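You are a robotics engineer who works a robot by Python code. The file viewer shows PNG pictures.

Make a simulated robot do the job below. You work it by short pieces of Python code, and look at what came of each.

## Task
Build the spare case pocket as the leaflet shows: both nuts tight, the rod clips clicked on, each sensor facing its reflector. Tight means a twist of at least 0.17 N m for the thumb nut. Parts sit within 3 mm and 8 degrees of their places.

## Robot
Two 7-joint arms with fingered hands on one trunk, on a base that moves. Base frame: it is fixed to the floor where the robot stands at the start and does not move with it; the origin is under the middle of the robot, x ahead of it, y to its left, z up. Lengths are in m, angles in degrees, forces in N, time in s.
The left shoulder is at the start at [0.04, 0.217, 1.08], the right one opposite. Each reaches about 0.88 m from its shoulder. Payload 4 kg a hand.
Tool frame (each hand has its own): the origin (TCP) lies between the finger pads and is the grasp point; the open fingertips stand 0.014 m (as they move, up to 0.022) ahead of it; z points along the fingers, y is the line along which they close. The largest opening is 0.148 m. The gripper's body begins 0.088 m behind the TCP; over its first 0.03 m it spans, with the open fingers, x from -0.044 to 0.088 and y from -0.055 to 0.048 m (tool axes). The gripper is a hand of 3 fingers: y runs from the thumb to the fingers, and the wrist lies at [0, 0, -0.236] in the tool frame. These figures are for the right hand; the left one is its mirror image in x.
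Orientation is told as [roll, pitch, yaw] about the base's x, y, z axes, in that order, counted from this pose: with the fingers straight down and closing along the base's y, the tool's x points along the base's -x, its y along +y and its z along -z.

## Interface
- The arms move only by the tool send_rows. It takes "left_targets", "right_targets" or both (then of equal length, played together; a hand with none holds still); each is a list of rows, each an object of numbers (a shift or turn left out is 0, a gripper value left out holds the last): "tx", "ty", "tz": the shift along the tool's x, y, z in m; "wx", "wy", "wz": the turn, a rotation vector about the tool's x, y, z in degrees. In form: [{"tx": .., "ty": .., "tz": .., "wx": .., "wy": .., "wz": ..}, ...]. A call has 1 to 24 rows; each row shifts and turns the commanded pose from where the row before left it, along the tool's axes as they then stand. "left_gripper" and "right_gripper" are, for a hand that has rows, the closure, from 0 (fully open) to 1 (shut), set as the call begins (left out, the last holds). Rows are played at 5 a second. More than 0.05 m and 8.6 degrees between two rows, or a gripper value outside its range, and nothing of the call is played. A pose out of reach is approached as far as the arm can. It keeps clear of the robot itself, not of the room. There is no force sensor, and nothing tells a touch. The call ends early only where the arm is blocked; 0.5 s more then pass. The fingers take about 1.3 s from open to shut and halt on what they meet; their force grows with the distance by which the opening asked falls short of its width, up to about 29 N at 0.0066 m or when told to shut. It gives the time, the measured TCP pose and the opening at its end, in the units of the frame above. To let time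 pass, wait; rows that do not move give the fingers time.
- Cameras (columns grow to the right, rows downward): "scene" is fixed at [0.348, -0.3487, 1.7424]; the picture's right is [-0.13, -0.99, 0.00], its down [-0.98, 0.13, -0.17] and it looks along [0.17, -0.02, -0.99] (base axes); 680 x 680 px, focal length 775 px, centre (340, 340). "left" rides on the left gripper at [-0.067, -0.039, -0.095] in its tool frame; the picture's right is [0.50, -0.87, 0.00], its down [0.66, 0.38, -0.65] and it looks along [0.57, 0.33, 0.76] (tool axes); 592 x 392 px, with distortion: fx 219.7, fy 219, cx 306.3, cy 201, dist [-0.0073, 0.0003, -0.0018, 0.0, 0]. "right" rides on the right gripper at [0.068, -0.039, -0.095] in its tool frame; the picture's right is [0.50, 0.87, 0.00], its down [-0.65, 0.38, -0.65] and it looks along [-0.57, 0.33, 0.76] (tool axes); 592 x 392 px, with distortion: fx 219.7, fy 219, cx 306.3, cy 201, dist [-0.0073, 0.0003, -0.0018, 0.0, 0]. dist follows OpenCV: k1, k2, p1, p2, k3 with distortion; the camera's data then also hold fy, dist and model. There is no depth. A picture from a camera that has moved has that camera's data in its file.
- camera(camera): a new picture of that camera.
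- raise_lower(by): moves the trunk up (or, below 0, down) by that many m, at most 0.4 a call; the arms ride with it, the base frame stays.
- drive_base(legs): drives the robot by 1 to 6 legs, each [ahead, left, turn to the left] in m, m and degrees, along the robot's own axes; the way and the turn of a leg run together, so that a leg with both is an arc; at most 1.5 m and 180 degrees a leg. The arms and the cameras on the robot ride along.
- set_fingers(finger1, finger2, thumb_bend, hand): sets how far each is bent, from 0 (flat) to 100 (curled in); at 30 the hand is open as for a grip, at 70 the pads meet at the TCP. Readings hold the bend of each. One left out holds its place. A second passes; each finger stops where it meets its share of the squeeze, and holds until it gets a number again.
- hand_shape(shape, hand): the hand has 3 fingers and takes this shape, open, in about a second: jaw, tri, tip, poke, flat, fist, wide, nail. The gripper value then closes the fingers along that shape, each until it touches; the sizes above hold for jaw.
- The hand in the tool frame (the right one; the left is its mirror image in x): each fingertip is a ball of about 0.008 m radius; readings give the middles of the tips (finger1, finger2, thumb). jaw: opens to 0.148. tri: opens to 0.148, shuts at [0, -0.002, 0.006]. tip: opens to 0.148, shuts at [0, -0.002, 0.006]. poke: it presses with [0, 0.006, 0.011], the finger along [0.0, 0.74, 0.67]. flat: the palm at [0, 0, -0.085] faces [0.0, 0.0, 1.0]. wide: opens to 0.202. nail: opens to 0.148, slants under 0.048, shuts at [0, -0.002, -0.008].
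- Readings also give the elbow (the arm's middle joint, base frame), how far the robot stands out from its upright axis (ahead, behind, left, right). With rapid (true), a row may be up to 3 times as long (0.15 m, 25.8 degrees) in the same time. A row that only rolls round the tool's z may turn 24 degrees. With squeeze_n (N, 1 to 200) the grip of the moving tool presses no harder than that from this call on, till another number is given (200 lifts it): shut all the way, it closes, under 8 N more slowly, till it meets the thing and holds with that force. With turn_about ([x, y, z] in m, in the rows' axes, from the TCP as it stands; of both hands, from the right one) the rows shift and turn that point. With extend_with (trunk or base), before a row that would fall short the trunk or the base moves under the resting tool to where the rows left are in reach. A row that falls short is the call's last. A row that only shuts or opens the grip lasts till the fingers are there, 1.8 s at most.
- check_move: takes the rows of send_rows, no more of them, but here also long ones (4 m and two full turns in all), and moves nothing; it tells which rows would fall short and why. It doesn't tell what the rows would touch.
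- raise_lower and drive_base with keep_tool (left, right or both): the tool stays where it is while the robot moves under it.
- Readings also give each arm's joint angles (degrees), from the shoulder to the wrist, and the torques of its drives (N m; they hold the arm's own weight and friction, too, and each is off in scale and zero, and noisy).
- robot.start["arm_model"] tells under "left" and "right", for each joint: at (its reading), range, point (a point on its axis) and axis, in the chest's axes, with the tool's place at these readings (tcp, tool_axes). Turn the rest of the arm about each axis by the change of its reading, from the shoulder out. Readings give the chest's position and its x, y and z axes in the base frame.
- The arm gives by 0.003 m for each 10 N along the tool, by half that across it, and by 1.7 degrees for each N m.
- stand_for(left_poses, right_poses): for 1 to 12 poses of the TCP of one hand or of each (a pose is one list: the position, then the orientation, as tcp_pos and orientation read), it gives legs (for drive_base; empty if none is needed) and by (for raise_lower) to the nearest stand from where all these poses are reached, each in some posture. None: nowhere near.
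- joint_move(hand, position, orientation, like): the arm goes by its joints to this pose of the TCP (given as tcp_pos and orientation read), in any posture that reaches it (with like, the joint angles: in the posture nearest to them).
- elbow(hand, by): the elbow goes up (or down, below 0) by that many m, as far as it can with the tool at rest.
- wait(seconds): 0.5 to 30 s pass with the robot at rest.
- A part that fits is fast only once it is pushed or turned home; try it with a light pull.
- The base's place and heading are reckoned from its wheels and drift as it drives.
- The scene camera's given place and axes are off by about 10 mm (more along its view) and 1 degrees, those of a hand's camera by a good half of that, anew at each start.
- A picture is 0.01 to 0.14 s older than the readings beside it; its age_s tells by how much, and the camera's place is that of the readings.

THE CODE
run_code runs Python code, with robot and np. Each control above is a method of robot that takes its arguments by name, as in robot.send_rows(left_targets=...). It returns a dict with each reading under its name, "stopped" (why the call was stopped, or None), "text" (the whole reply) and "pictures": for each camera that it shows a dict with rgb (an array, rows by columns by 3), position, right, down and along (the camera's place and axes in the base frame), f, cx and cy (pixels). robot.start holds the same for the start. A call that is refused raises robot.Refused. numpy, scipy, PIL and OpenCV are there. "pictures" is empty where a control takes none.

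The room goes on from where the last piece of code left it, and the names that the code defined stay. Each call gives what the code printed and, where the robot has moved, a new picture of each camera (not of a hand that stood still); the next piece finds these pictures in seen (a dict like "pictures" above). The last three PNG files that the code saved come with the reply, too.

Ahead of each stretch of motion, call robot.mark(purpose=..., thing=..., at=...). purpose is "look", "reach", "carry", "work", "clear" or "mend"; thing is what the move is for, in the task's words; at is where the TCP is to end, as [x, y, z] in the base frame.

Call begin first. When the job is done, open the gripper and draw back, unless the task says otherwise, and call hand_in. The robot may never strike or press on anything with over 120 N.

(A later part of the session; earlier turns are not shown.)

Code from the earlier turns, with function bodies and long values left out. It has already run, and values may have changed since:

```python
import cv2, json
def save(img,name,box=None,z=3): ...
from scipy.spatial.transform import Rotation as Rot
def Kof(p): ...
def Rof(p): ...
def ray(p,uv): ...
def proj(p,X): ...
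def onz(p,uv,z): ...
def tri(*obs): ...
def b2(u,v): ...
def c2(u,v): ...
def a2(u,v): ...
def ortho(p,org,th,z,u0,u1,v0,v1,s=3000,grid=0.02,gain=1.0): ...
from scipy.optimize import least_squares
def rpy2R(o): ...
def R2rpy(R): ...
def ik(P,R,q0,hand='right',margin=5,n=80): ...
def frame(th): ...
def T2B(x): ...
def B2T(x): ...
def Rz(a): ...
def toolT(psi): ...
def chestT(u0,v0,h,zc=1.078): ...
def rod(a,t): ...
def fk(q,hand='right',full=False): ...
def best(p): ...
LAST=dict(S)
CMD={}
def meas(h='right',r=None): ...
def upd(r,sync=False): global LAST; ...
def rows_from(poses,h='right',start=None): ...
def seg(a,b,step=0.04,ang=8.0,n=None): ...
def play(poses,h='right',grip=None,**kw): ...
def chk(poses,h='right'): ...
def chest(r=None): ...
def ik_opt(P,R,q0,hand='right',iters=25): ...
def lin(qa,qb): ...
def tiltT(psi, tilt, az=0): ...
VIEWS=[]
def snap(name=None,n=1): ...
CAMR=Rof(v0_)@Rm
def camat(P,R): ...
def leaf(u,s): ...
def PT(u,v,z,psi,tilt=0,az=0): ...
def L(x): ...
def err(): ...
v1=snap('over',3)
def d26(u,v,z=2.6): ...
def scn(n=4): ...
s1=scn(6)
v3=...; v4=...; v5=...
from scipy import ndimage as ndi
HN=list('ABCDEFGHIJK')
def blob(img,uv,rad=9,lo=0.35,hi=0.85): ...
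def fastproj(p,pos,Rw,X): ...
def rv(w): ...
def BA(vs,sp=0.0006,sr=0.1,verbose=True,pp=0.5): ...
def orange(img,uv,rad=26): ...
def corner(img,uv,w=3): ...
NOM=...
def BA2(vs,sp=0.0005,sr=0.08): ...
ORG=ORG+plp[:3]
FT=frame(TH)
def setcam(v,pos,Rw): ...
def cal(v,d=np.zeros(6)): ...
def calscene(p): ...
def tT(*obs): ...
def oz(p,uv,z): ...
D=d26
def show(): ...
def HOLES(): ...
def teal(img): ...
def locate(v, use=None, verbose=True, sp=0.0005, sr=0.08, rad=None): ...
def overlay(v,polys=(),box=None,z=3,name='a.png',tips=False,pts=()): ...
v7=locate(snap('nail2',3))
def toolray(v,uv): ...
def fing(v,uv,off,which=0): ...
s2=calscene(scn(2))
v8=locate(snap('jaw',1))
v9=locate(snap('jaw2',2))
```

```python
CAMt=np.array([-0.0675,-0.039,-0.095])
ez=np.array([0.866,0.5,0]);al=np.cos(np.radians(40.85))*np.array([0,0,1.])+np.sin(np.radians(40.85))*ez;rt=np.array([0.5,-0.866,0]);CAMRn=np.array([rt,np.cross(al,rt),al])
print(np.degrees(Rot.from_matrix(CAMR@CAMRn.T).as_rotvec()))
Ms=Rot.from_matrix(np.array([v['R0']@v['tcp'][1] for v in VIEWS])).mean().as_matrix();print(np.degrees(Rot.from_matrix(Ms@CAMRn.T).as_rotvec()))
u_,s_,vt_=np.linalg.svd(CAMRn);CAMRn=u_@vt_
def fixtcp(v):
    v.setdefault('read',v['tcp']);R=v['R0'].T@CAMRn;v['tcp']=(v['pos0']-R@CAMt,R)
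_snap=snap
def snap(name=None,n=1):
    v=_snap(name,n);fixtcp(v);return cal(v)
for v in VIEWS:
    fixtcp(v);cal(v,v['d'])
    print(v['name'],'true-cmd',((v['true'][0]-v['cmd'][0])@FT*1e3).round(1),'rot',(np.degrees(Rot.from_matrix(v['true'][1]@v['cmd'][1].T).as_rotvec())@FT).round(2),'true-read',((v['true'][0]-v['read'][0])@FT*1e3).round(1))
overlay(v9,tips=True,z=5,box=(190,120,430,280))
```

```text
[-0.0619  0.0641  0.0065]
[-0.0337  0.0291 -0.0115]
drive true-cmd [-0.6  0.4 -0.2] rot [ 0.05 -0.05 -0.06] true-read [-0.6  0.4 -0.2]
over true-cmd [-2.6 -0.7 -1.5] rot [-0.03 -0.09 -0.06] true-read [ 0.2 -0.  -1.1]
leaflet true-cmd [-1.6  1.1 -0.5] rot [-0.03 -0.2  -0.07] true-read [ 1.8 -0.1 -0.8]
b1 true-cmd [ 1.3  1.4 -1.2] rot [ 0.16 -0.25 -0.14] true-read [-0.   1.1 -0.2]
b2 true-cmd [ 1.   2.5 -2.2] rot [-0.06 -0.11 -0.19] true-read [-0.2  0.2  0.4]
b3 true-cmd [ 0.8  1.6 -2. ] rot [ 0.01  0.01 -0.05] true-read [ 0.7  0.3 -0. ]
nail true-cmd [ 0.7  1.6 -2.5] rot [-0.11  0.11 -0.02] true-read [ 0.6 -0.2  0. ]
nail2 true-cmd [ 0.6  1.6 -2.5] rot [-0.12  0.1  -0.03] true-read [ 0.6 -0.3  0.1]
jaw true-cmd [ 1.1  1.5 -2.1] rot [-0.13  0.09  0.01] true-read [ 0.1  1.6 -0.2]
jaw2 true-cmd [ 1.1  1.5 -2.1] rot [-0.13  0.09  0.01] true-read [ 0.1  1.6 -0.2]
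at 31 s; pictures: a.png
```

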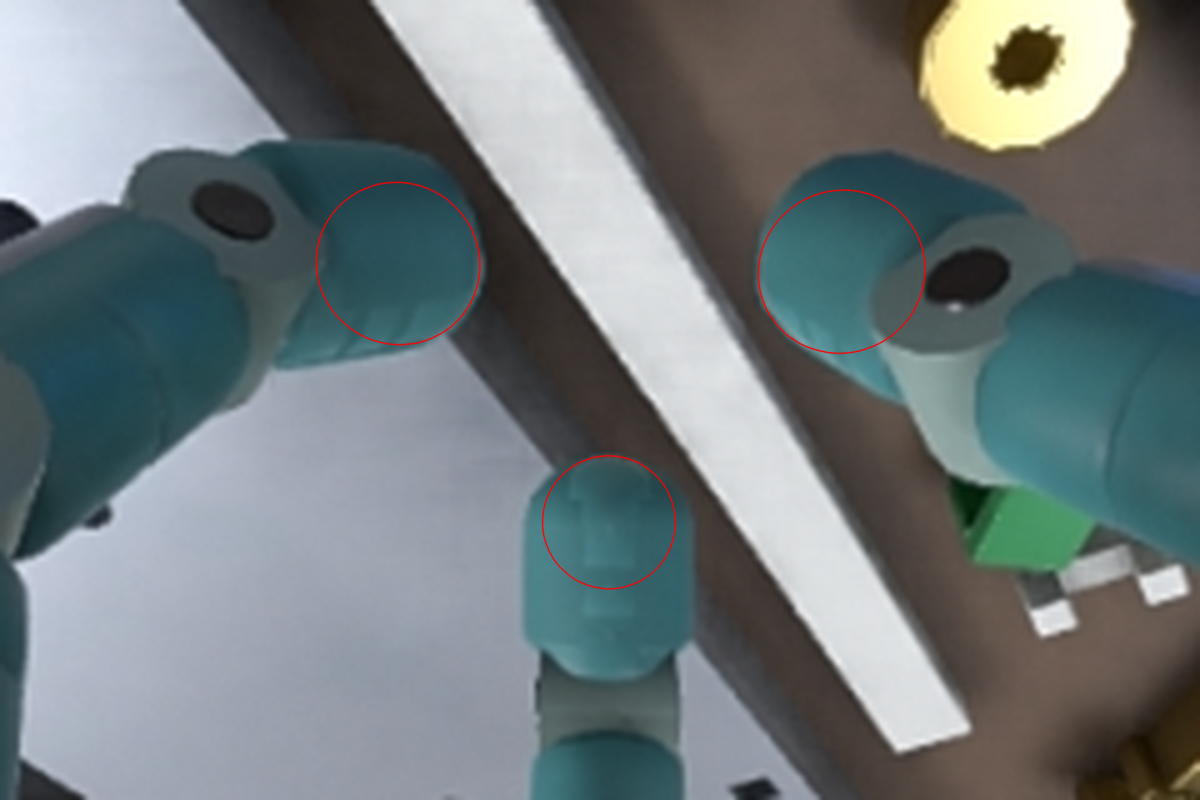

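```python
for off in (0.009,):
    print('jaw f1 DIP',fing(v9,D(614,421),off),'PIP',fing(v9,D(428,523),off+.001),'thumb DIP',fing(v9,D(996,456),off,1),'PIP',fing(v9,D(1253,527),off+.003,1))
    print('open f1 DIP',fing(v5,D(307,313),off),'PIP',fing(v5,D(217,513),off+.001),'thumb',fing(v5,D(1353,320),off,1),fing(v5,D(1455,520),off+.003,1))
def boxedges(c,s,R=np.eye(3)):
    # edges of a box (mm, plate frame) with the normals of their two faces
    E=[]
    for a in range(3):
        b,d=[i for i in range(3) if i!=a]
        for sb in(-1,1):
            for sd in(-1,1):
                p=np.zeros(3);p[b]=sb*s[b]/2;p[d]=sd*s[d]/2;q=p.copy();p[a]=-s[a]/2;q[a]=s[a]/2
                n1=np.zeros(3);n1[b]=sb;n2=np.zeros(3);n2[d]=sd
                E.append((c+R@p,c+R@q,R@n1,R@n2,'uvz'[b]+'-+'[sb>0]+'uvz'[d]+'-+'[sd>0]))
    return E
def Rm(rx,ry,rz):return Rot.from_euler('xyz',[rx,ry,rz],degrees=True).as_matrix()
def fmask(v):
    if 'tcp' not in v:return np.zeros(v['rgb'].shape[:2],bool)
    if 'fm' not in v:
        m=ndi.binary_opening(teal(v['rgb']),iterations=1);v['fm']=ndi.binary_dilation(m,iterations=3)
    return v['fm']
def edgefit(model,x0,sig,views,search=(4,2.5,1.5),sel=None,thr=6,verbose=True,step=3.0,occ=None):
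    x=np.array(x0,float);x0=x.copy();sig=np.array(sig,float);free=sig>0
    for sr_ in search:
        E=model(x);M=[]
        for vi,v in enumerate(views):
            cam=B2T(v['position'])*1e3;Rw=Rof(v);img=v['rgb'].astype(np.float32);fm=fmask(v)
            for ei,(p,q,n1,n2,nm) in enumerate(E):
                if sel and not sel(nm,v):continue
                n=max(3,int(np.linalg.norm(q-p)/step));t=(np.arange(n)+.5)/n;ln=np.linalg.norm(q-p);m_=min(1.0/ln,0.2);t=m_+t*(1-2*m_)
                X=p+(q-p)*t[:,None];vd=cam-X;vd/=np.linalg.norm(vd,axis=1)[:,None];ok=np.maximum(vd@n1,vd@n2)>0.05
                if occ:ok&=~occ(X,cam,v)
                XB=ORG+X/1e3@FT.T;ok&=((XB-v['position'])@Rw[2])>0.03
                if not ok.any():continue
                t=t[ok];XB=XB[ok];uv=fastproj(v,v['position'],Rw,XB);uv2=fastproj(v,v['position'],Rw,XB+FT@(q-p)/ln*1e-4)
                tg=uv2-uv;tg/=np.linalg.norm(tg,axis=1)[:,None];nr=np.c_[-tg[:,1],tg[:,0]]
                ok=(uv[:,0]>4)&(uv[:,1]>4)&(uv[:,0]<img.shape[1]-5)&(uv[:,1]<img.shape[0]-5)
                ok[ok]&=~fm[uv[ok,1].astype(int),uv[ok,0].astype(int)]
                if not ok.any():continue
                t,uv,nr,tg=t[ok],uv[ok],nr[ok],tg[ok];ss=np.arange(-sr_-1,sr_+1.01,0.125)
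                pf=0
                for o_ in(-0.8,0,0.8):
                    G=(uv[:,None]+nr[:,None]*ss[None,:,None]+tg[:,None]*o_).astype(np.float32);pf=pf+cv2.remap(img,G[...,0],G[...,1],cv2.INTER_CUBIC)/3
                g=np.linalg.norm(ndi.gaussian_filter1d(pf,4,axis=1,order=1),axis=2)*8/1.732
                gw=g*np.exp(-0.5*(ss/(sr_*1.1))**2);gw[:,np.abs(ss)>sr_]=0
                pk=(g>=np.roll(g,1,1))&(g>=np.roll(g,-1,1));j=(gw*pk).argmax(1);gm=g[np.arange(len(j)),j];ok=(gm>thr)&(np.abs(ss[j])<sr_)
                if ok.any():M.append((vi,ei,t[ok],uv[ok]+nr[ok]*ss[j[ok]][:,None],nr[ok],np.clip(gm[ok]/30,0.3,1)/np.sqrt(max(1,ok.sum()/10))))
        RW=[Rof(v) for v in views]
        def res(y,raw=False):
            xx=x.copy();xx[free]=y;E=model(xx);r=[]
            for vi,ei,t,uv,nr,w in M:
                v=views[vi];p,q=E[ei][:2];X=ORG+(p+(q-p)*t[:,None])/1e3@FT.T
                e=((fastproj(v,v['position'],RW[vi],X)-uv)*nr).sum(1)
                r.append(e if raw else np.sign(e)*np.sqrt(np.log1p((e/0.4)**2))*w*1.5)
            return r if raw else np.concatenate(r+[(y-x0[free])/sig[free]])
        o=least_squares(res,x[free],x_scale=np.minimum(sig[free],1));x[free]=o.x
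    sd=np.zeros(len(x));sd[free]=np.sqrt(np.diag(np.linalg.inv(o.jac.T@o.jac)))
    if verbose:
        print('fit',x.round(2),'sd',sd.round(2))
        if verbose>1:print(' ',' '.join('%s:%s(%d)%.2f'%(views[m[0]].get('name','sc'),E[m[1]][4],len(e),np.median(e)) for m,e in zip(M,res(o.x,True))))
    return x
def polys(E,v=None):
    if v is None:return [[e[0],e[1]] for e in E]
    cam=B2T(v['position'])*1e3;return [[e[0],e[1]] for e in E if max((cam-e[0])@e[2],(cam-e[0])@e[3])>0]
def mbox(x):
    # u,v,top z, rx,ry,yaw, length,width,height
    R=Rm(*x[3:6]);return boxedges(x[:3]-R@np.array([0,0,x[8]/2]),x[6:9],R)
top=lambda nm,v:nm.endswith('z+')
xs=edgefit(mbox,[-28,87,-10.3,0,0,.45,280,16,6],[3,3,3,0,0,1,3,2,0],[v1,v3,v4,v5,v9,s1],sel=top,verbose=2)
xp=edgefit(mbox,[0,0,0,0,0,0,320,130,16],[3,3,0,0,0,1,3,3,0],[v1,v3,v4,v5,s1],sel=top,verbose=1)
xp2=edgefit(mbox,xp,[0,0,0,0,0,0,0,0,4],[v1,v3,v4,v5,v9],sel=lambda nm,v:nm.endswith('z-'),verbose=2,thr=2)
xs2=edgefit(mbox,xs,[0,0,0,0,0,0,0,0,4],[v4,v5,v9],sel=lambda nm,v:nm.endswith('z-'),verbose=2,thr=2,search=(1.5,1))
```

```text
jaw f1 DIP [ 41.1 -11.1] PIP [ 52.8 -42.5] thumb DIP [ 35.1 -15. ] PIP [ 53.6 -44.2]
open f1 DIP [ 78.1 -17.5] PIP [ 66.4 -49.3] thumb [ 78.3 -17.2] [ 65.3 -50. ]
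fit [-28.07  87.38  -9.21   0.     0.     0.46 279.82  15.81   6.  ] sd [0.08 0.03 0.08 0.   0.   0.02 0.17 0.05 0.  ]
  over:v-z+(93)-0.25 over:v+z+(93)0.13 over:u-z+(5)0.01 over:u+z+(5)0.00 b1:v-z+(93)-0.12 b1:v+z+(93)0.25 b1:u-z+(5)0.13 b1:u+z+(5)0.00 b2:v-z+(76)0.00 b2:v+z+(75)-0.13 b2:u-z+(1)1.02 b2:u+z+(5)0.13 b3:v-z+(81)0.12 b3:v+z+(78)0.00 b3:u+z+(5)0.00 jaw2:v-z+(77)0.12 jaw2:v+z+(74)-0.12 jaw2:u+z+(5)0.00 sc:v-z+(93)-0.12 sc:v+z+(93)0.12 sc:u-z+(5)-0.11 sc:u+z+(5)-0.12
fit [  0.01  -0.11   0.     0.     0.    -0.   320.02 130.37  16.  ] sd [0.02 0.04 0.   0.   0.   0.02 0.05 0.08 0.  ]
fit [  0.01  -0.11   0.     0.     0.    -0.   320.02 130.37  17.22] sd [0.   0.   0.   0.   0.   0.   0.   0.   0.37]
  over:u+z-(42)0.41 b1:v+z-(106)-0.02 b2:v+z-(95)0.08 b3:v+z-(98)-0.42 jaw2:v+z-(63)0.20
fit [-28.07  87.38  -9.21   0.     0.     0.46 279.82  15.81   8.54] sd [0.   0.   0.   0.   0.   0.   0.   0.   0.23]
  b2:v+z-(77)-0.08 b3:v+z-(18)0.06 jaw2:v+z-(49)0.02
at 31 s; pictures: none, as the robot has not moved
```

```python
OFF=np.array([1.1,1.5,-2.1]);ROFF=np.array([-0.1,0.08,0.0])
def W(u,v,z,psi=180,rx=0,ry=0):
    # commanded pose for a wanted true pose (mm, plate frame)
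    R=rv(np.radians([rx,ry,0]))@toolT(psi)
    return (T2B((np.array([u,v,z],float)-OFF)/1e3),FT@rv(-np.radians(ROFF))@R)
def via(*legs):
    out=[];a=CMD['left']
    for lg in legs:
        b=lg[0];s=seg(a,b,step=lg[1]/1e3 if len(lg)>1 else 0.04,ang=lg[2] if len(lg)>2 else 8.5);out+=s;a=b
    return out
def hold(n=1):return [CMD['left']]*n
def truepose(v):
    P,R=v['true'];Rt=FT.T@R;y=Rt[:,1];psi=np.degrees(np.arctan2(-y[0],y[1]))%360
    w=np.degrees(Rot.from_matrix(Rt@toolT(psi).T).as_rotvec());return B2T(P)*1e3,psi,w[:2]
def learn(v):
    global OFF,ROFF
    OFF=(v['true'][0]-v['cmd'][0])@FT*1e3;ROFF=np.degrees(Rot.from_matrix(v['true'][1]@v['cmd'][1].T).as_rotvec())@FT
def rep(v):
    p,psi,w=truepose(v);print('true',p.round(2),'psi %.2f'%psi,'tilt',w.round(2),'true-cmd',((v['true'][0]-v['cmd'][0])@FT*1e3).round(2),(np.degrees(Rot.from_matrix(v['true'][1]@v['cmd'][1].T).as_rotvec())@FT).round(2))
robot.mark(purpose='work',thing='base plate, eased forward to free the white strip',at=L(T2B([-0.028,0.0765,0.007])))
play(via((W(-28,91,7,180.46),8),(W(-28,76.5,7,180.46),3)),'left');err();show()
v10=snap('push',2);rep(v10);s2=calscene(scn(3))
for k in 'AEFBDHIJK':
    uv=proj(s1,HOLES()[k]);b=blob(s2['rgb'],proj(s1,HOLES()[k]+FT@[0,-0.009,0]),8);print(k,None if b is None else oz(s2,b,0)[:2]-NOM[k])
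overlay(v10,tips=True,z=2.6)
```

```text
tcpT [-29.1  79.6   8.8] meas-cmd [-0.   4.6 -0.3] rot [ 0.6  -0.12 -0.15] w 0.0338 q [73.4, 84.3, -105.9, 111.3, -124.9, 70.6, 40.0] chest [0.0015, -0.2951, 1.15] t 33.2
shape jaw w 0.0338 bend [62.0, 62.0, 61.0] tips [[-21.0, 8.8, 4.5], [20.9, 9.5, 5.1], [0.3, -24.8, 5.3]]
true [-30.04  81.16   8.01] psi 180.37 tilt [ 0.64 -0.14] true-cmd [-0.94  6.16 -1.09] [ 0.54 -0.06 -0.09]
A None
E None
F [  2.7 -11.2]
B [-2.6 -8.4]
D None
H [-1.5 -7.3]
I [-1.6 -9. ]
J None
K None
at 33 s; pictures: scene, left, a.png
```

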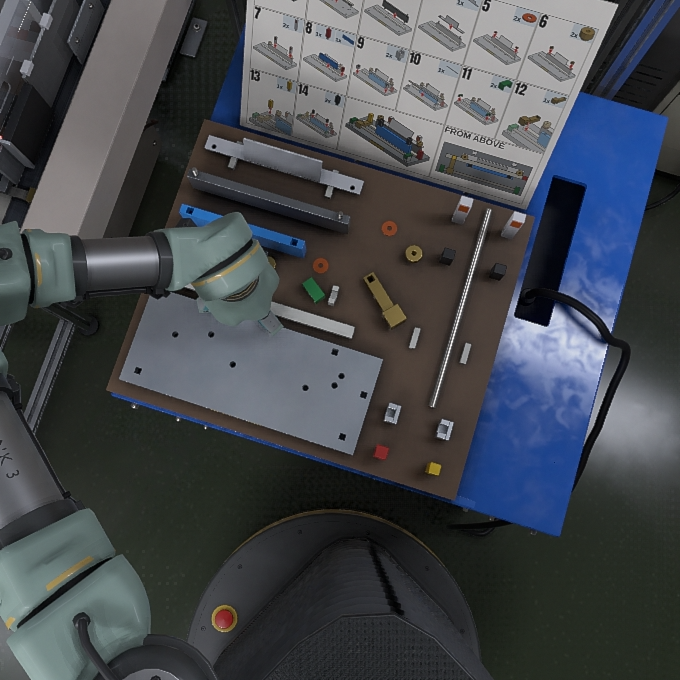

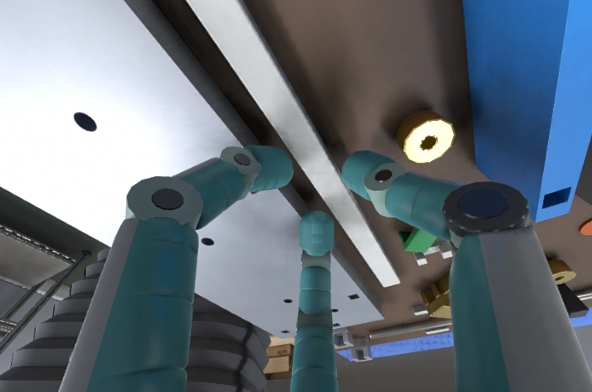

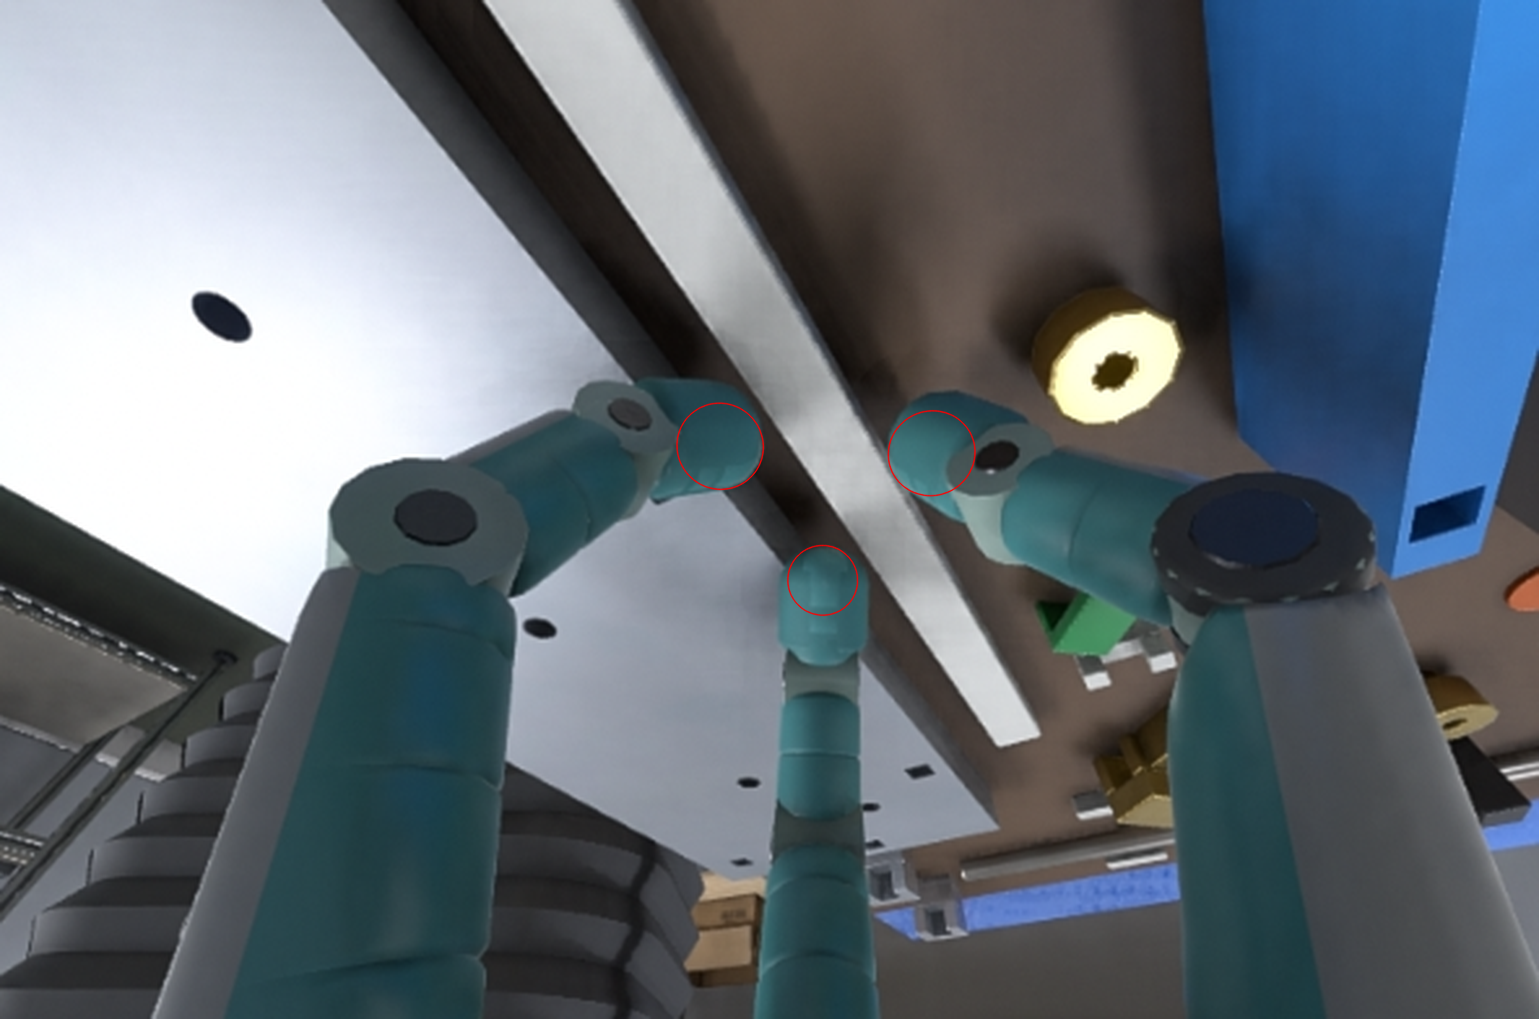

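```python
for k in 'AEFBDHIJK':
    b=blob(s2['rgb'],proj(s1,HOLES()[k]),7);print(k,None if b is None else (oz(s2,b,0)[:2]-NOM[k]).round(1),end='; ')
print();locate(v10);rep(v10)
def wrench(r,r0):
    q=np.array(r['left_joint angles']);p,R,pts,axs=fk(q,'left',True);Rc=chest(r)[1]
    J=np.vstack([np.cross(axs,p-pts).T,axs.T]);dt=np.array(r['left_joint torques'])-np.array(r0)
    F=np.linalg.lstsq(J[:3].T,dt,rcond=None)[0];return (FT.T@Rc@F).round(1),dt
print(LAST['left_joint torques'],wrench(LAST,[9.08,1.61,1.67,1.44,0.09,-0.28,0.15]))
p,psi,w=truepose(v10);P,R=v10['true'];print((B2T(P+v10['tips']@R.T)*1e3).round(1))
```

```text
A [-0.1 -0.1]; E [0.  0.1]; F [0. 0.]; B [0. 0.]; D [-0.1  0. ]; H [0.1 0. ]; I [-0.1  0. ]; J [0. 0.]; K [ 0.1 -0.1]; 
push holes {'A': 0.02, 'E': 0.02, 'F': 0.06, 'H': 0.07, 'K': 0.13} d [ 1.25 -0.08 -0.28] [-0.05 -0.01 -0.05]
true [-28.79  81.07   7.72] psi 180.32 tilt [ 0.6  -0.15] true-cmd [ 0.31  6.07 -1.38] [ 0.5  -0.07 -0.14]
[5.46, 1.77, -1.2, 3.34, 2.06, 0.66, 0.3] (array([ 0.3, -8. , -2.1]), array([-3.62,  0.16, -2.87,  1.9 ,  1.97,  0.94,  0.15]))
[[-49.7  72.2   3.1]
 [ -7.8  71.7   2.6]
 [-28.6 105.9   2.7]]
at 33 s; pictures: none, as the robot has not moved
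```

```python
def plate_scene(guess=(0,0,0),ks='AEFBDHIJKCG',n=2,verbose=True):
    s=calscene(scn(n));A_=[];B_=[]
    for k in ks:
        p=Rz(guess[2])[:2,:2]@NOM[k]+guess[:2];b=blob(s['rgb'],proj(s,T2B([p[0]/1e3,p[1]/1e3,0])),7)
        if b is None:continue
        q=oz(s,b,0)[:2]
        if np.linalg.norm(q-p)<6:A_.append(NOM[k]);B_.append(q)
    if len(A_)<3:print('few holes');return None
    A_,B_=np.array(A_,float),np.array(B_)
    o=least_squares(lambda x:(A_@Rz(x[2])[:2,:2].T+x[:2]-B_).ravel(),np.array(guess,float),loss='cauchy',f_scale=0.2)
    if verbose:print('plate',o.x.round(2),'n',len(A_),'res',np.abs(o.fun).max().round(2))
    return o.x
T0=[9.08,1.61,1.67,1.44,0.09,-0.28,0.15]
g=(0,0,0)
for vv in (71,66):
    play(via((W(-28,vv,7,180.46),2)),'left');err();show();print(wrench(LAST,T0))
    g=plate_scene(g if g is not None else (0,-5,0))
    if g is None or abs(g[1])>0.5:break
```

```text
tcpT [-29.5  79.9   9.6] meas-cmd [-0.4 10.4  0.5] rot [ 0.9  -0.21 -0.24] w 0.0334 q [73.3, 84.8, -105.8, 112.4, -125.8, 70.5, 40.8] chest [0.0026, -0.2959, 1.1498] t 34.5
shape jaw w 0.0334 bend [62.0, 62.0, 61.0] tips [[-20.6, 10.3, 5.8], [21.0, 11.5, 6.1], [0.3, -24.8, 5.3]]
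(array([ -2.7, -15.4,   2. ]), array([-5.48,  2.4 , -5.17,  2.87,  4.09,  1.58, -0.06]))
plate [ 0.11 -3.39  0.46] n 9 res 0.15
at 35 s; pictures: scene
```

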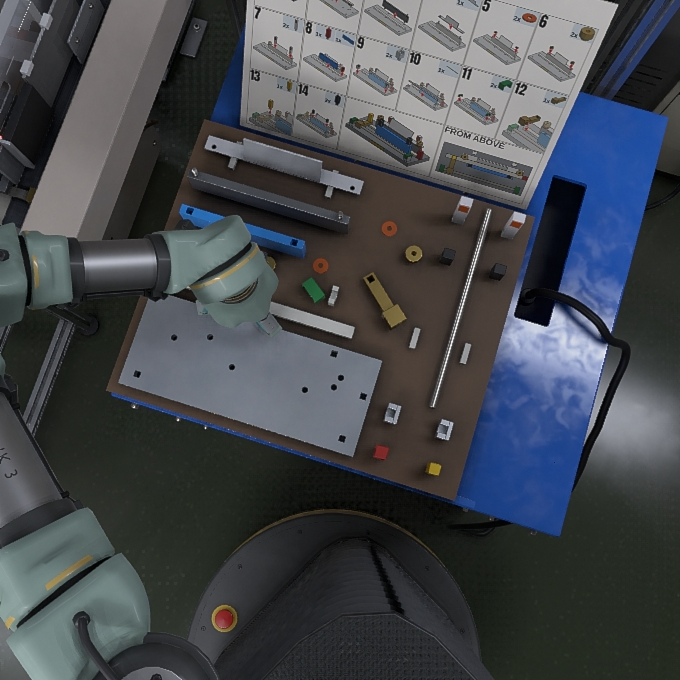

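```python
play(via((W(-28,65,7,180.46),2)),'left');err();show();print(wrench(LAST,T0))
g=plate_scene((0,-9,1))
```

```text
tcpT [-29.2  72.7   9.4] meas-cmd [-0.1  9.2  0.3] rot [ 0.9  -0.21 -0.24] w 0.0341 q [73.0, 85.3, -105.8, 113.6, -126.6, 70.6, 41.8] chest [0.0022, -0.2957, 1.1498] t 35.8
shape jaw w 0.0341 bend [60.0, 61.0, 61.0] tips [[-21.4, 13.7, 6.5], [20.9, 13.1, 6.2], [0.3, -24.8, 5.3]]
(array([  1. , -13.9,  -4.5]), array([-6.05, -0.05, -5.55,  3.15,  4.14,  1.45,  0.07]))
plate [  0.68 -11.21   1.6 ] n 10 res 0.13
at 36 s; pictures: scene, left
```

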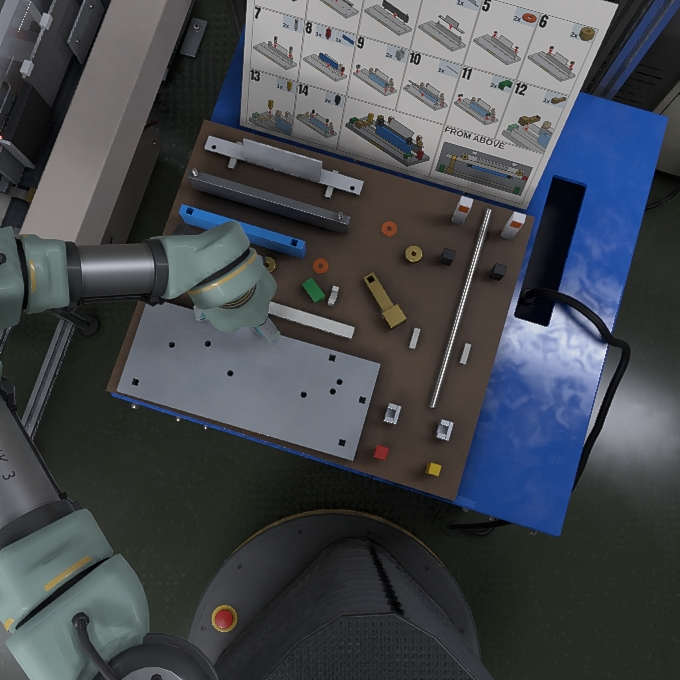

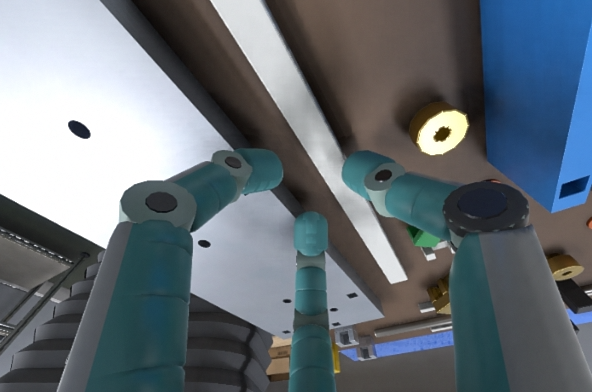

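```python
PL=np.array(g)
def PP(u,v,z=0):
    q=Rz(PL[2])[:2,:2]@[u,v]+PL[:2];return np.array([q[0],q[1],z])
def HOLES():return {k:T2B(PP(*NOM[k])/1e3) for k in HN}
robot.mark(purpose='reach',thing='white strip',at=L(T2B([-0.028,0.0823,-0.003])))
play(via((W(-28,82.3,7,180.46),6),(W(-28,82.3,-2.8,180.46),4)),'left');err();show();print(wrench(LAST,T0))
PL=plate_scene(PL,n=4)
v11=locate(snap('at strip',2));rep(v11);P,R=v11['true'];print((B2T(P+v11['tips']@R.T)*1e3).round(1))
xs=edgefit(mbox,[-28.07,87.38,-9.2,0,0,.46,280,16,8],[1,1,.3,0,0,1,0,0,0],[v11],sel=top,verbose=2)
```

```text
tcpT [-29.5  82.5  -2. ] meas-cmd [-0.4  1.7 -1.3] rot [ 0.1  -0.12 -0.05] w 0.0333 q [71.7, 83.0, -105.7, 109.4, -124.0, 69.1, 40.0] chest [-0.0002, -0.2944, 1.1501] t 37.6
shape jaw w 0.0333 bend [61.0, 60.0, 61.0] tips [[-22.2, 13.3, 5.6], [21.7, 15.2, 7.3], [0.3, -24.8, 5.3]]
(array([-2.9, -3. ,  4.4]), array([-0.91,  2.21, -0.2 ,  0.56, -0.27,  0.08,  0.06]))
plate [  0.67 -11.26   1.61] n 11 res 0.4
at strip holes {'A': 0.17, 'C': 1.84, 'F': 0.12, 'H': 0.15, 'K': 0.13} d [0.12 0.56 0.64] [ 0.02 -0.01  0.06]
true [-28.69  81.98  -2.64] psi 180.46 tilt [ 0.07 -0.16] true-cmd [ 0.41  1.18 -1.94] [-0.03 -0.08 -0.  ]
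[[-50.8  68.5  -8.3]
 [ -6.9  67.   -9.9]
 [-28.6 106.8  -7.9]]
fit [-27.13  86.63  -9.56   0.     0.     0.42 280.    16.     8.  ] sd [0.53 0.08 0.23 0.   0.   0.04 0.   0.   0.  ]
  at strip:v-z+(74)0.25 at strip:v+z+(72)-0.24 at strip:u+z+(5)-0.00
at 38 s; pictures: scene, left
```

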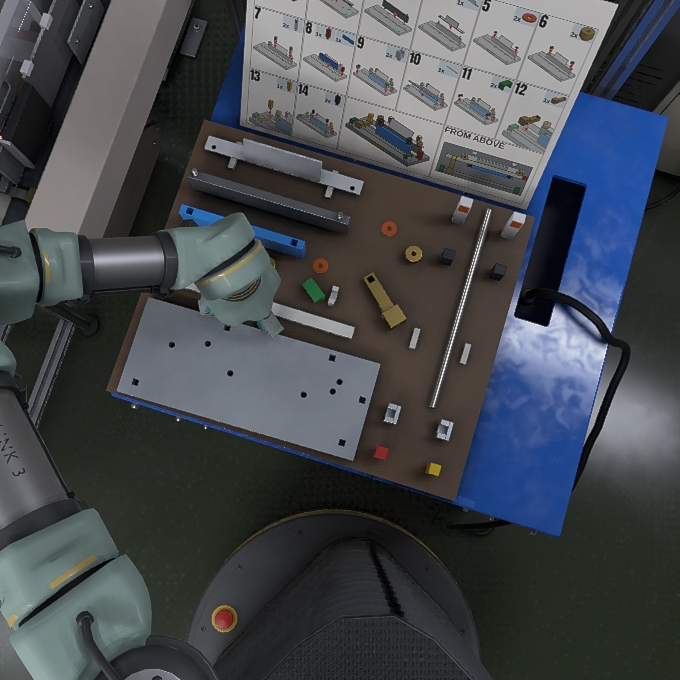

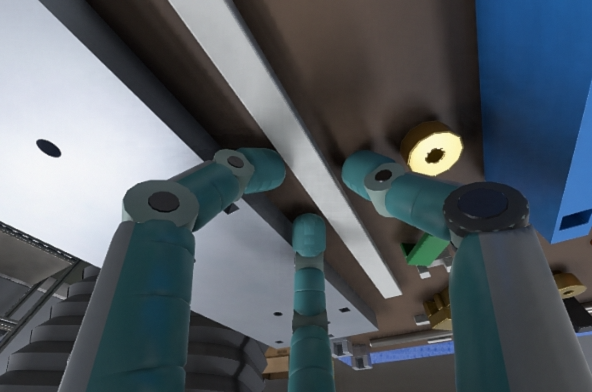

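```python
_locate=locate
def locate(v,use=None,verbose=True,**k):
    use=list(use or HN)
    for it in range(4):
        _locate(v,use,False,**k);X=HOLES()
        e={h:np.linalg.norm(proj(v,X[h])-b) for h,b in v['obs'].items()}
        if e and max(e.values())>0.4 and len(e)>1:use.remove(max(e,key=e.get))
        else:break
    if verbose:print(v['name'],{h:round(float(x),2) for h,x in e.items()},'d',(v['d'][:3]@FT*1e3).round(2),(np.degrees(v['d'][3:])@FT).round(2))
    return v
locate(v11);rep(v11)
def tipsT(v=None):
    v=v or VIEWS[-1];P,R=v['true'];return (B2T(P+np.array(LAST['left_fingertips'])@R.T)*1e3).round(1)
robot.mark(purpose='reach',thing='white strip',at=L(T2B([-0.028,0.0823,-0.0035])))
play(via((W(-28,82.5,-3.6,180.46),4)),'left')
play(hold(1),'left',grip=1.0,squeeze_n=15);err();show()
v12=locate(snap('gripped',2));rep(v12);print(tipsT())
xs=edgefit(mbox,[-28.07,87.38,-9.2,0,0,.46,280,15.8,8],[1,1,.3,0,0,1,0,0,0],[v12],sel=top,verbose=2)
```

```text
at strip {'A': 0.01, 'F': 0.06, 'H': 0.06, 'K': 0.11} d [0.2  0.73 0.62] [-0.03  0.02  0.01]
true [-28.61  82.15  -2.66] psi 180.40 tilt [ 0.02 -0.13] true-cmd [ 0.49  1.35 -1.96] [-0.08 -0.05 -0.06]
tcpT [-30.1  81.3  -1.9] meas-cmd [-1.   0.3 -0.4] rot [ 0.1   0.18 -0.15] w 0.0218 q [71.7, 82.9, -105.7, 109.3, -124.2, 69.4, 40.0] chest [-0.0005, -0.294, 1.1501] t 39.5
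shape jaw w 0.0218 bend [65.0, 64.0, 63.0] tips [[-13.6, 8.3, 7.0], [16.9, 10.3, 6.5], [0.3, -20.7, 6.2]]
gripped {'A': 0.0, 'F': 0.06, 'H': 0.02, 'K': 0.08} d [-0.49 -0.04 -0.69] [-0.01 -0.02  0.02]
true [-29.35  82.26  -2.44] psi 180.44 tilt [0.02 0.14] true-cmd [-0.25  1.26 -0.94] [-0.08  0.22 -0.02]
[[-42.9  73.9  -9.4]
 [-12.4  72.1  -9. ]
 [-29.2 103.   -8.6]]
fit [-27.4   87.9   -8.85   0.     0.     0.41 280.    15.8    8.  ] sd [0.52 0.07 0.22 0.   0.   0.03 0.   0.   0.  ]
  gripped:v-z+(63)-0.12 gripped:v+z+(67)0.13 gripped:u+z+(5)-0.12
at 39 s; pictures: scene, left
```

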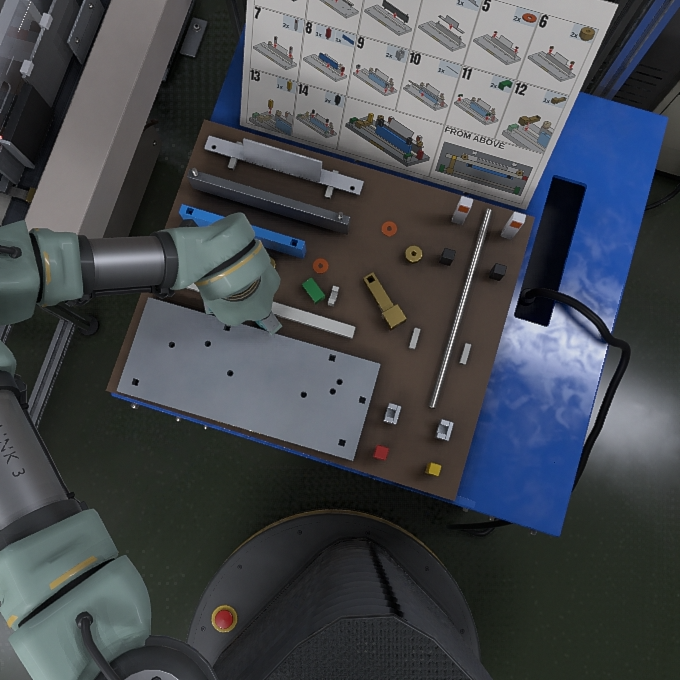

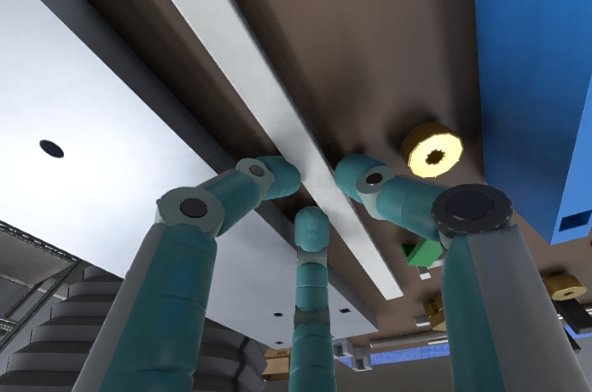

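```python
robot.mark(purpose='carry',thing='white strip',at=L(T2B(PP(0,8,16)/1e3)))
play(via((W(-28,82.5,14,180.46),4),(W(-28,82.5,40,180.46),9)),'left');err();show()
v13=locate(snap('lifted',2));rep(v13);print(tipsT())
s3=calscene(scn(3))
xs=edgefit(mbox,[-27.5,87.9,33,0,0,.46,280,15.8,8],[2,3,3,0,3,4,0,0,0],[v13,s3],sel=top,verbose=2,search=(9,5,2.5,1.5))
overlay(v13,polys(mbox(xs),v13),z=2.6);overlay(s3,polys(mbox(xs),s3),box=(110,230,410,400),z=5,name='b.png')
```

```text
tcpT [-27.8  83.2  39.1] meas-cmd [ 1.3  2.2 -3. ] rot [ 0.1  -0.02 -0.25] w 0.0 q [75.6, 86.1, -102.3, 113.2, -124.3, 77.6, 36.0] chest [0.0002, -0.2943, 1.1501] t 41.7
shape jaw w 0.0 bend [70.0, 69.0, 70.0] tips [[-4.8, 4.2, 7.4], [7.9, 3.6, 8.2], [-0.2, -8.1, 7.1]]
lifted {'A': 0.05, 'C': 0.09, 'F': 0.08, 'G': 0.05, 'H': 0.04, 'K': 0.09} d [ 0.19  0.4  -1.47] [ 0.03 -0.07  0.02]
true [-28.01  83.13  38.95] psi 180.38 tilt [ 0.19 -0.12] true-cmd [ 1.09  2.13 -3.15] [ 0.09 -0.04 -0.08]
[[-32.8  78.9  31.5]
 [-20.1  79.6  30.8]
 [-28.3  91.3  31.9]]
fit [-25.37  87.43  35.89   0.    -1.14  -3.42 280.    15.8    8.  ] sd [0.18 0.14 0.5  0.   0.22 0.11 0.   0.   0.  ]
  lifted:v-z+(9)-0.08 lifted:v+z+(12)0.27 lifted:u+z+(5)0.04 sc:v-z+(42)-0.22 sc:v+z+(41)-0.35 sc:u-z+(4)0.23 sc:u+z+(5)-0.13
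at 42 s; pictures: scene, left, a.png, b.png
```

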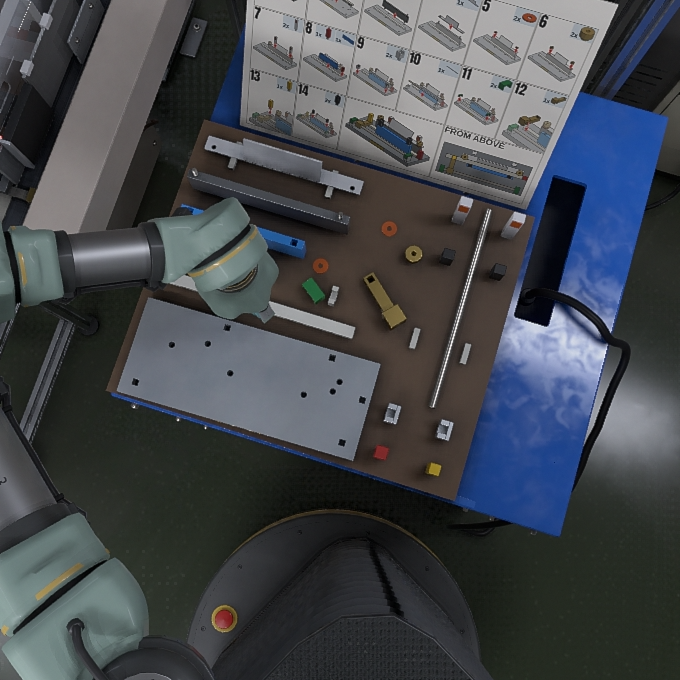

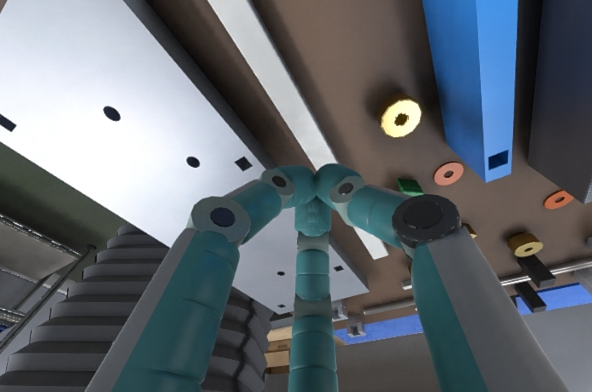

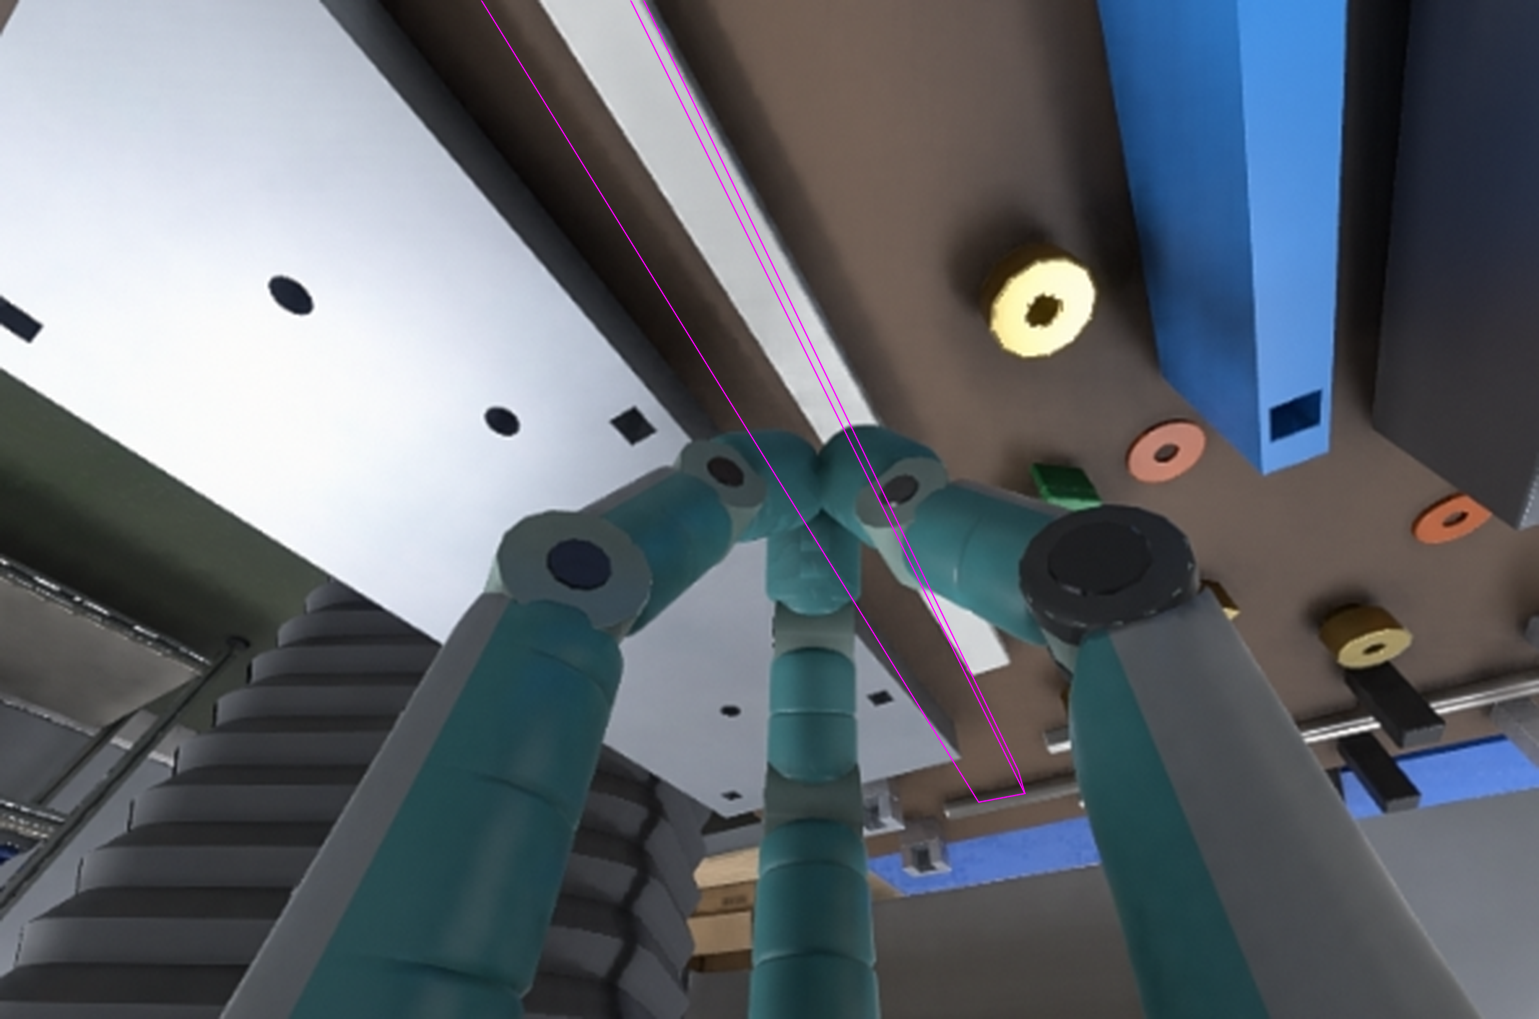

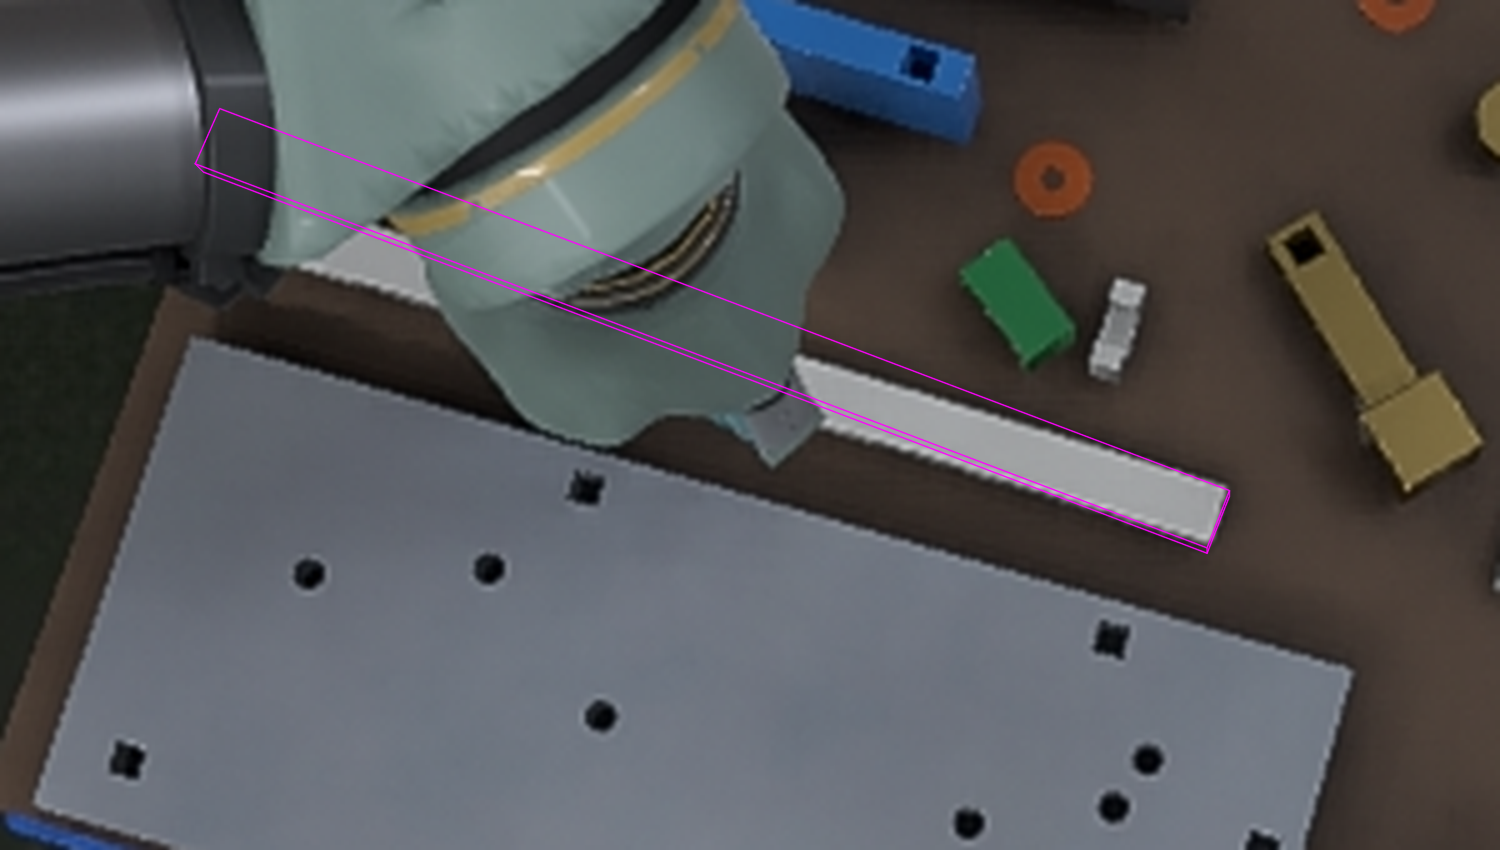

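```python
robot.mark(purpose='mend',thing='base plate, eased forward to free the white strip',at=L(T2B([0.012,0.059,0.009])))
play(via((W(12,69,22,181.6),25),(W(12,68,9,181.6),7),(W(12,51,9,181.6),3)),'left');err();show();print(wrench(LAST,T0))
g=plate_scene((0.5,-16,1.2))
```

```text
tcpT [11.1 56.9  9.8] meas-cmd [ 0.2  7.4 -1.3] rot [ 0.81 -0.2  -0.18] w 0.0 q [75.6, 81.4, -108.8, 118.5, -130.6, 72.8, 51.6] chest [0.0017, -0.2948, 1.1497] t 44.2
shape jaw w 0.0 bend [71.0, 71.0, 70.0] tips [[-4.2, 0.5, 5.6], [5.6, -0.2, 6.1], [-0.2, -8.1, 7.1]]
(array([ -2.4, -12.2,   2.9]), array([-4.08,  1.59, -3.64,  2.79,  3.32,  1.21,  0.05]))
plate [  0.47 -14.11   1.5 ] n 11 res 2.14
at 44 s; pictures: scene, left
```

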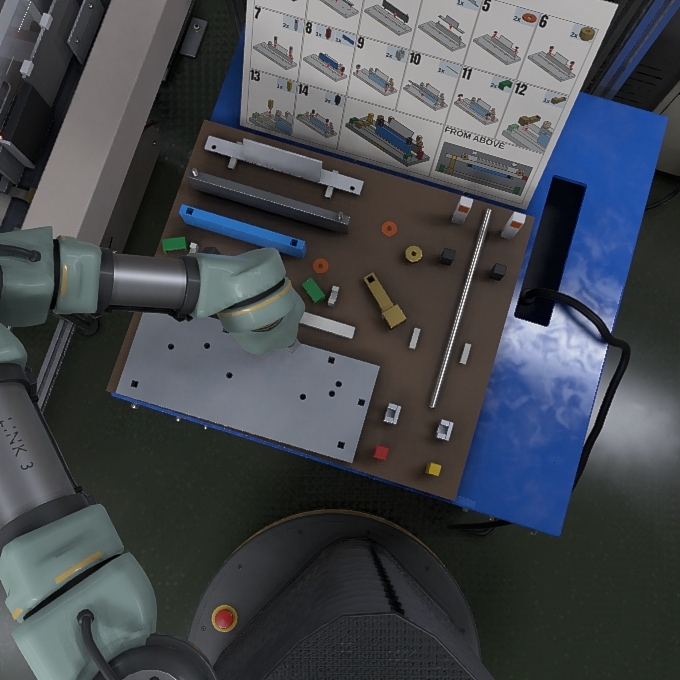

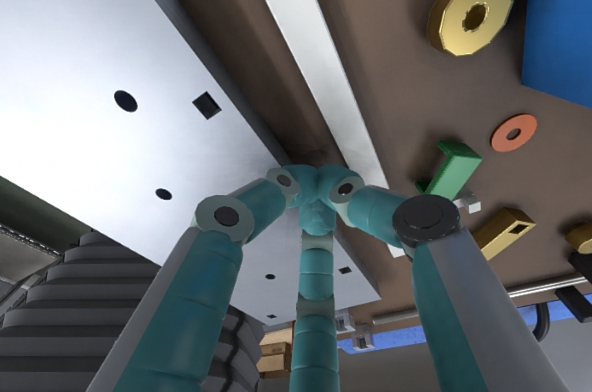

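```python
play(via((W(12,48.5,9,181.6),3)),'left');g=plate_scene((0.5,-17,1.4))
robot.mark(purpose='reach',thing='white strip',at=L(T2B([-0.051,0.081,-0.017])))
play(via((W(12,66,10,181.6),9),(W(-20,74,45,181),40),(W(-51,81,62,180.46),40)),'left')
upd(robot.hand_shape(shape='nail',hand='left'))
play(hold(1),'left',grip=0.775,squeeze_n=200);show()
play(via((W(-51,81,8,180.46),14)),'left');err();show()
PL=plate_scene(g,n=4)
v14=locate(snap('nail pre',2));rep(v14);print(tipsT())
xs=edgefit(mbox,[-28,87.5,-9.2,0,0,.46,280,15.8,8],[1,1,.3,0,0,1,0,0,0],[v14],sel=top,verbose=2)
print('f1 DIP etc');overlay(v14,polys(mbox(xs),v14),z=2.6,tips=True)
```

```text
plate [  0.38 -16.36   1.31] n 10 res 0.13
shape nail w 0.0334 bend [66.0, 66.0, 54.0] tips [[-21.2, 12.2, -7.8], [21.4, 13.1, -8.9], [-0.6, -25.1, -8.6]]
tcpT [-54.   80.9   8.4] meas-cmd [-1.9  1.4 -1.7] rot [ 0.   -0.12 -0.05] w 0.0339 q [74.3, 86.4, -107.1, 109.2, -122.2, 69.6, 35.5] chest [-0.0003, -0.2935, 1.1506] t 51.5
shape nail w 0.0339 bend [66.0, 66.0, 54.0] tips [[-21.2, 12.2, -7.8], [21.4, 13.1, -8.9], [-0.6, -25.1, -8.6]]
plate [  0.38 -16.36   1.31] n 11 res 0.26
nail pre {'E': 0.03, 'F': 0.04, 'G': 0.04, 'H': 0.02, 'I': 0.0, 'K': 0.03} d [ 0.01 -0.26 -0.3 ] [0.02 0.05 0.04]
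true [-51.63  81.79   7.65] psi 180.47 tilt [ 0.02 -0.18] true-cmd [ 0.47  2.29 -2.45] [-0.08 -0.1   0.01]
[[-72.7  69.4  15.4]
 [-30.1  68.9  16.6]
 [-52.5 106.9  16.3]]
fit [-27.27  87.11  -9.26   0.     0.     0.42 280.    15.8    8.  ] sd [0.54 0.07 0.23 0.   0.   0.03 0.   0.   0.  ]
  nail pre:v-z+(84)0.13 nail pre:v+z+(72)-0.12 nail pre:u+z+(5)-0.00
f1 DIP etc
at 51 s; pictures: scene, left, a.png
```

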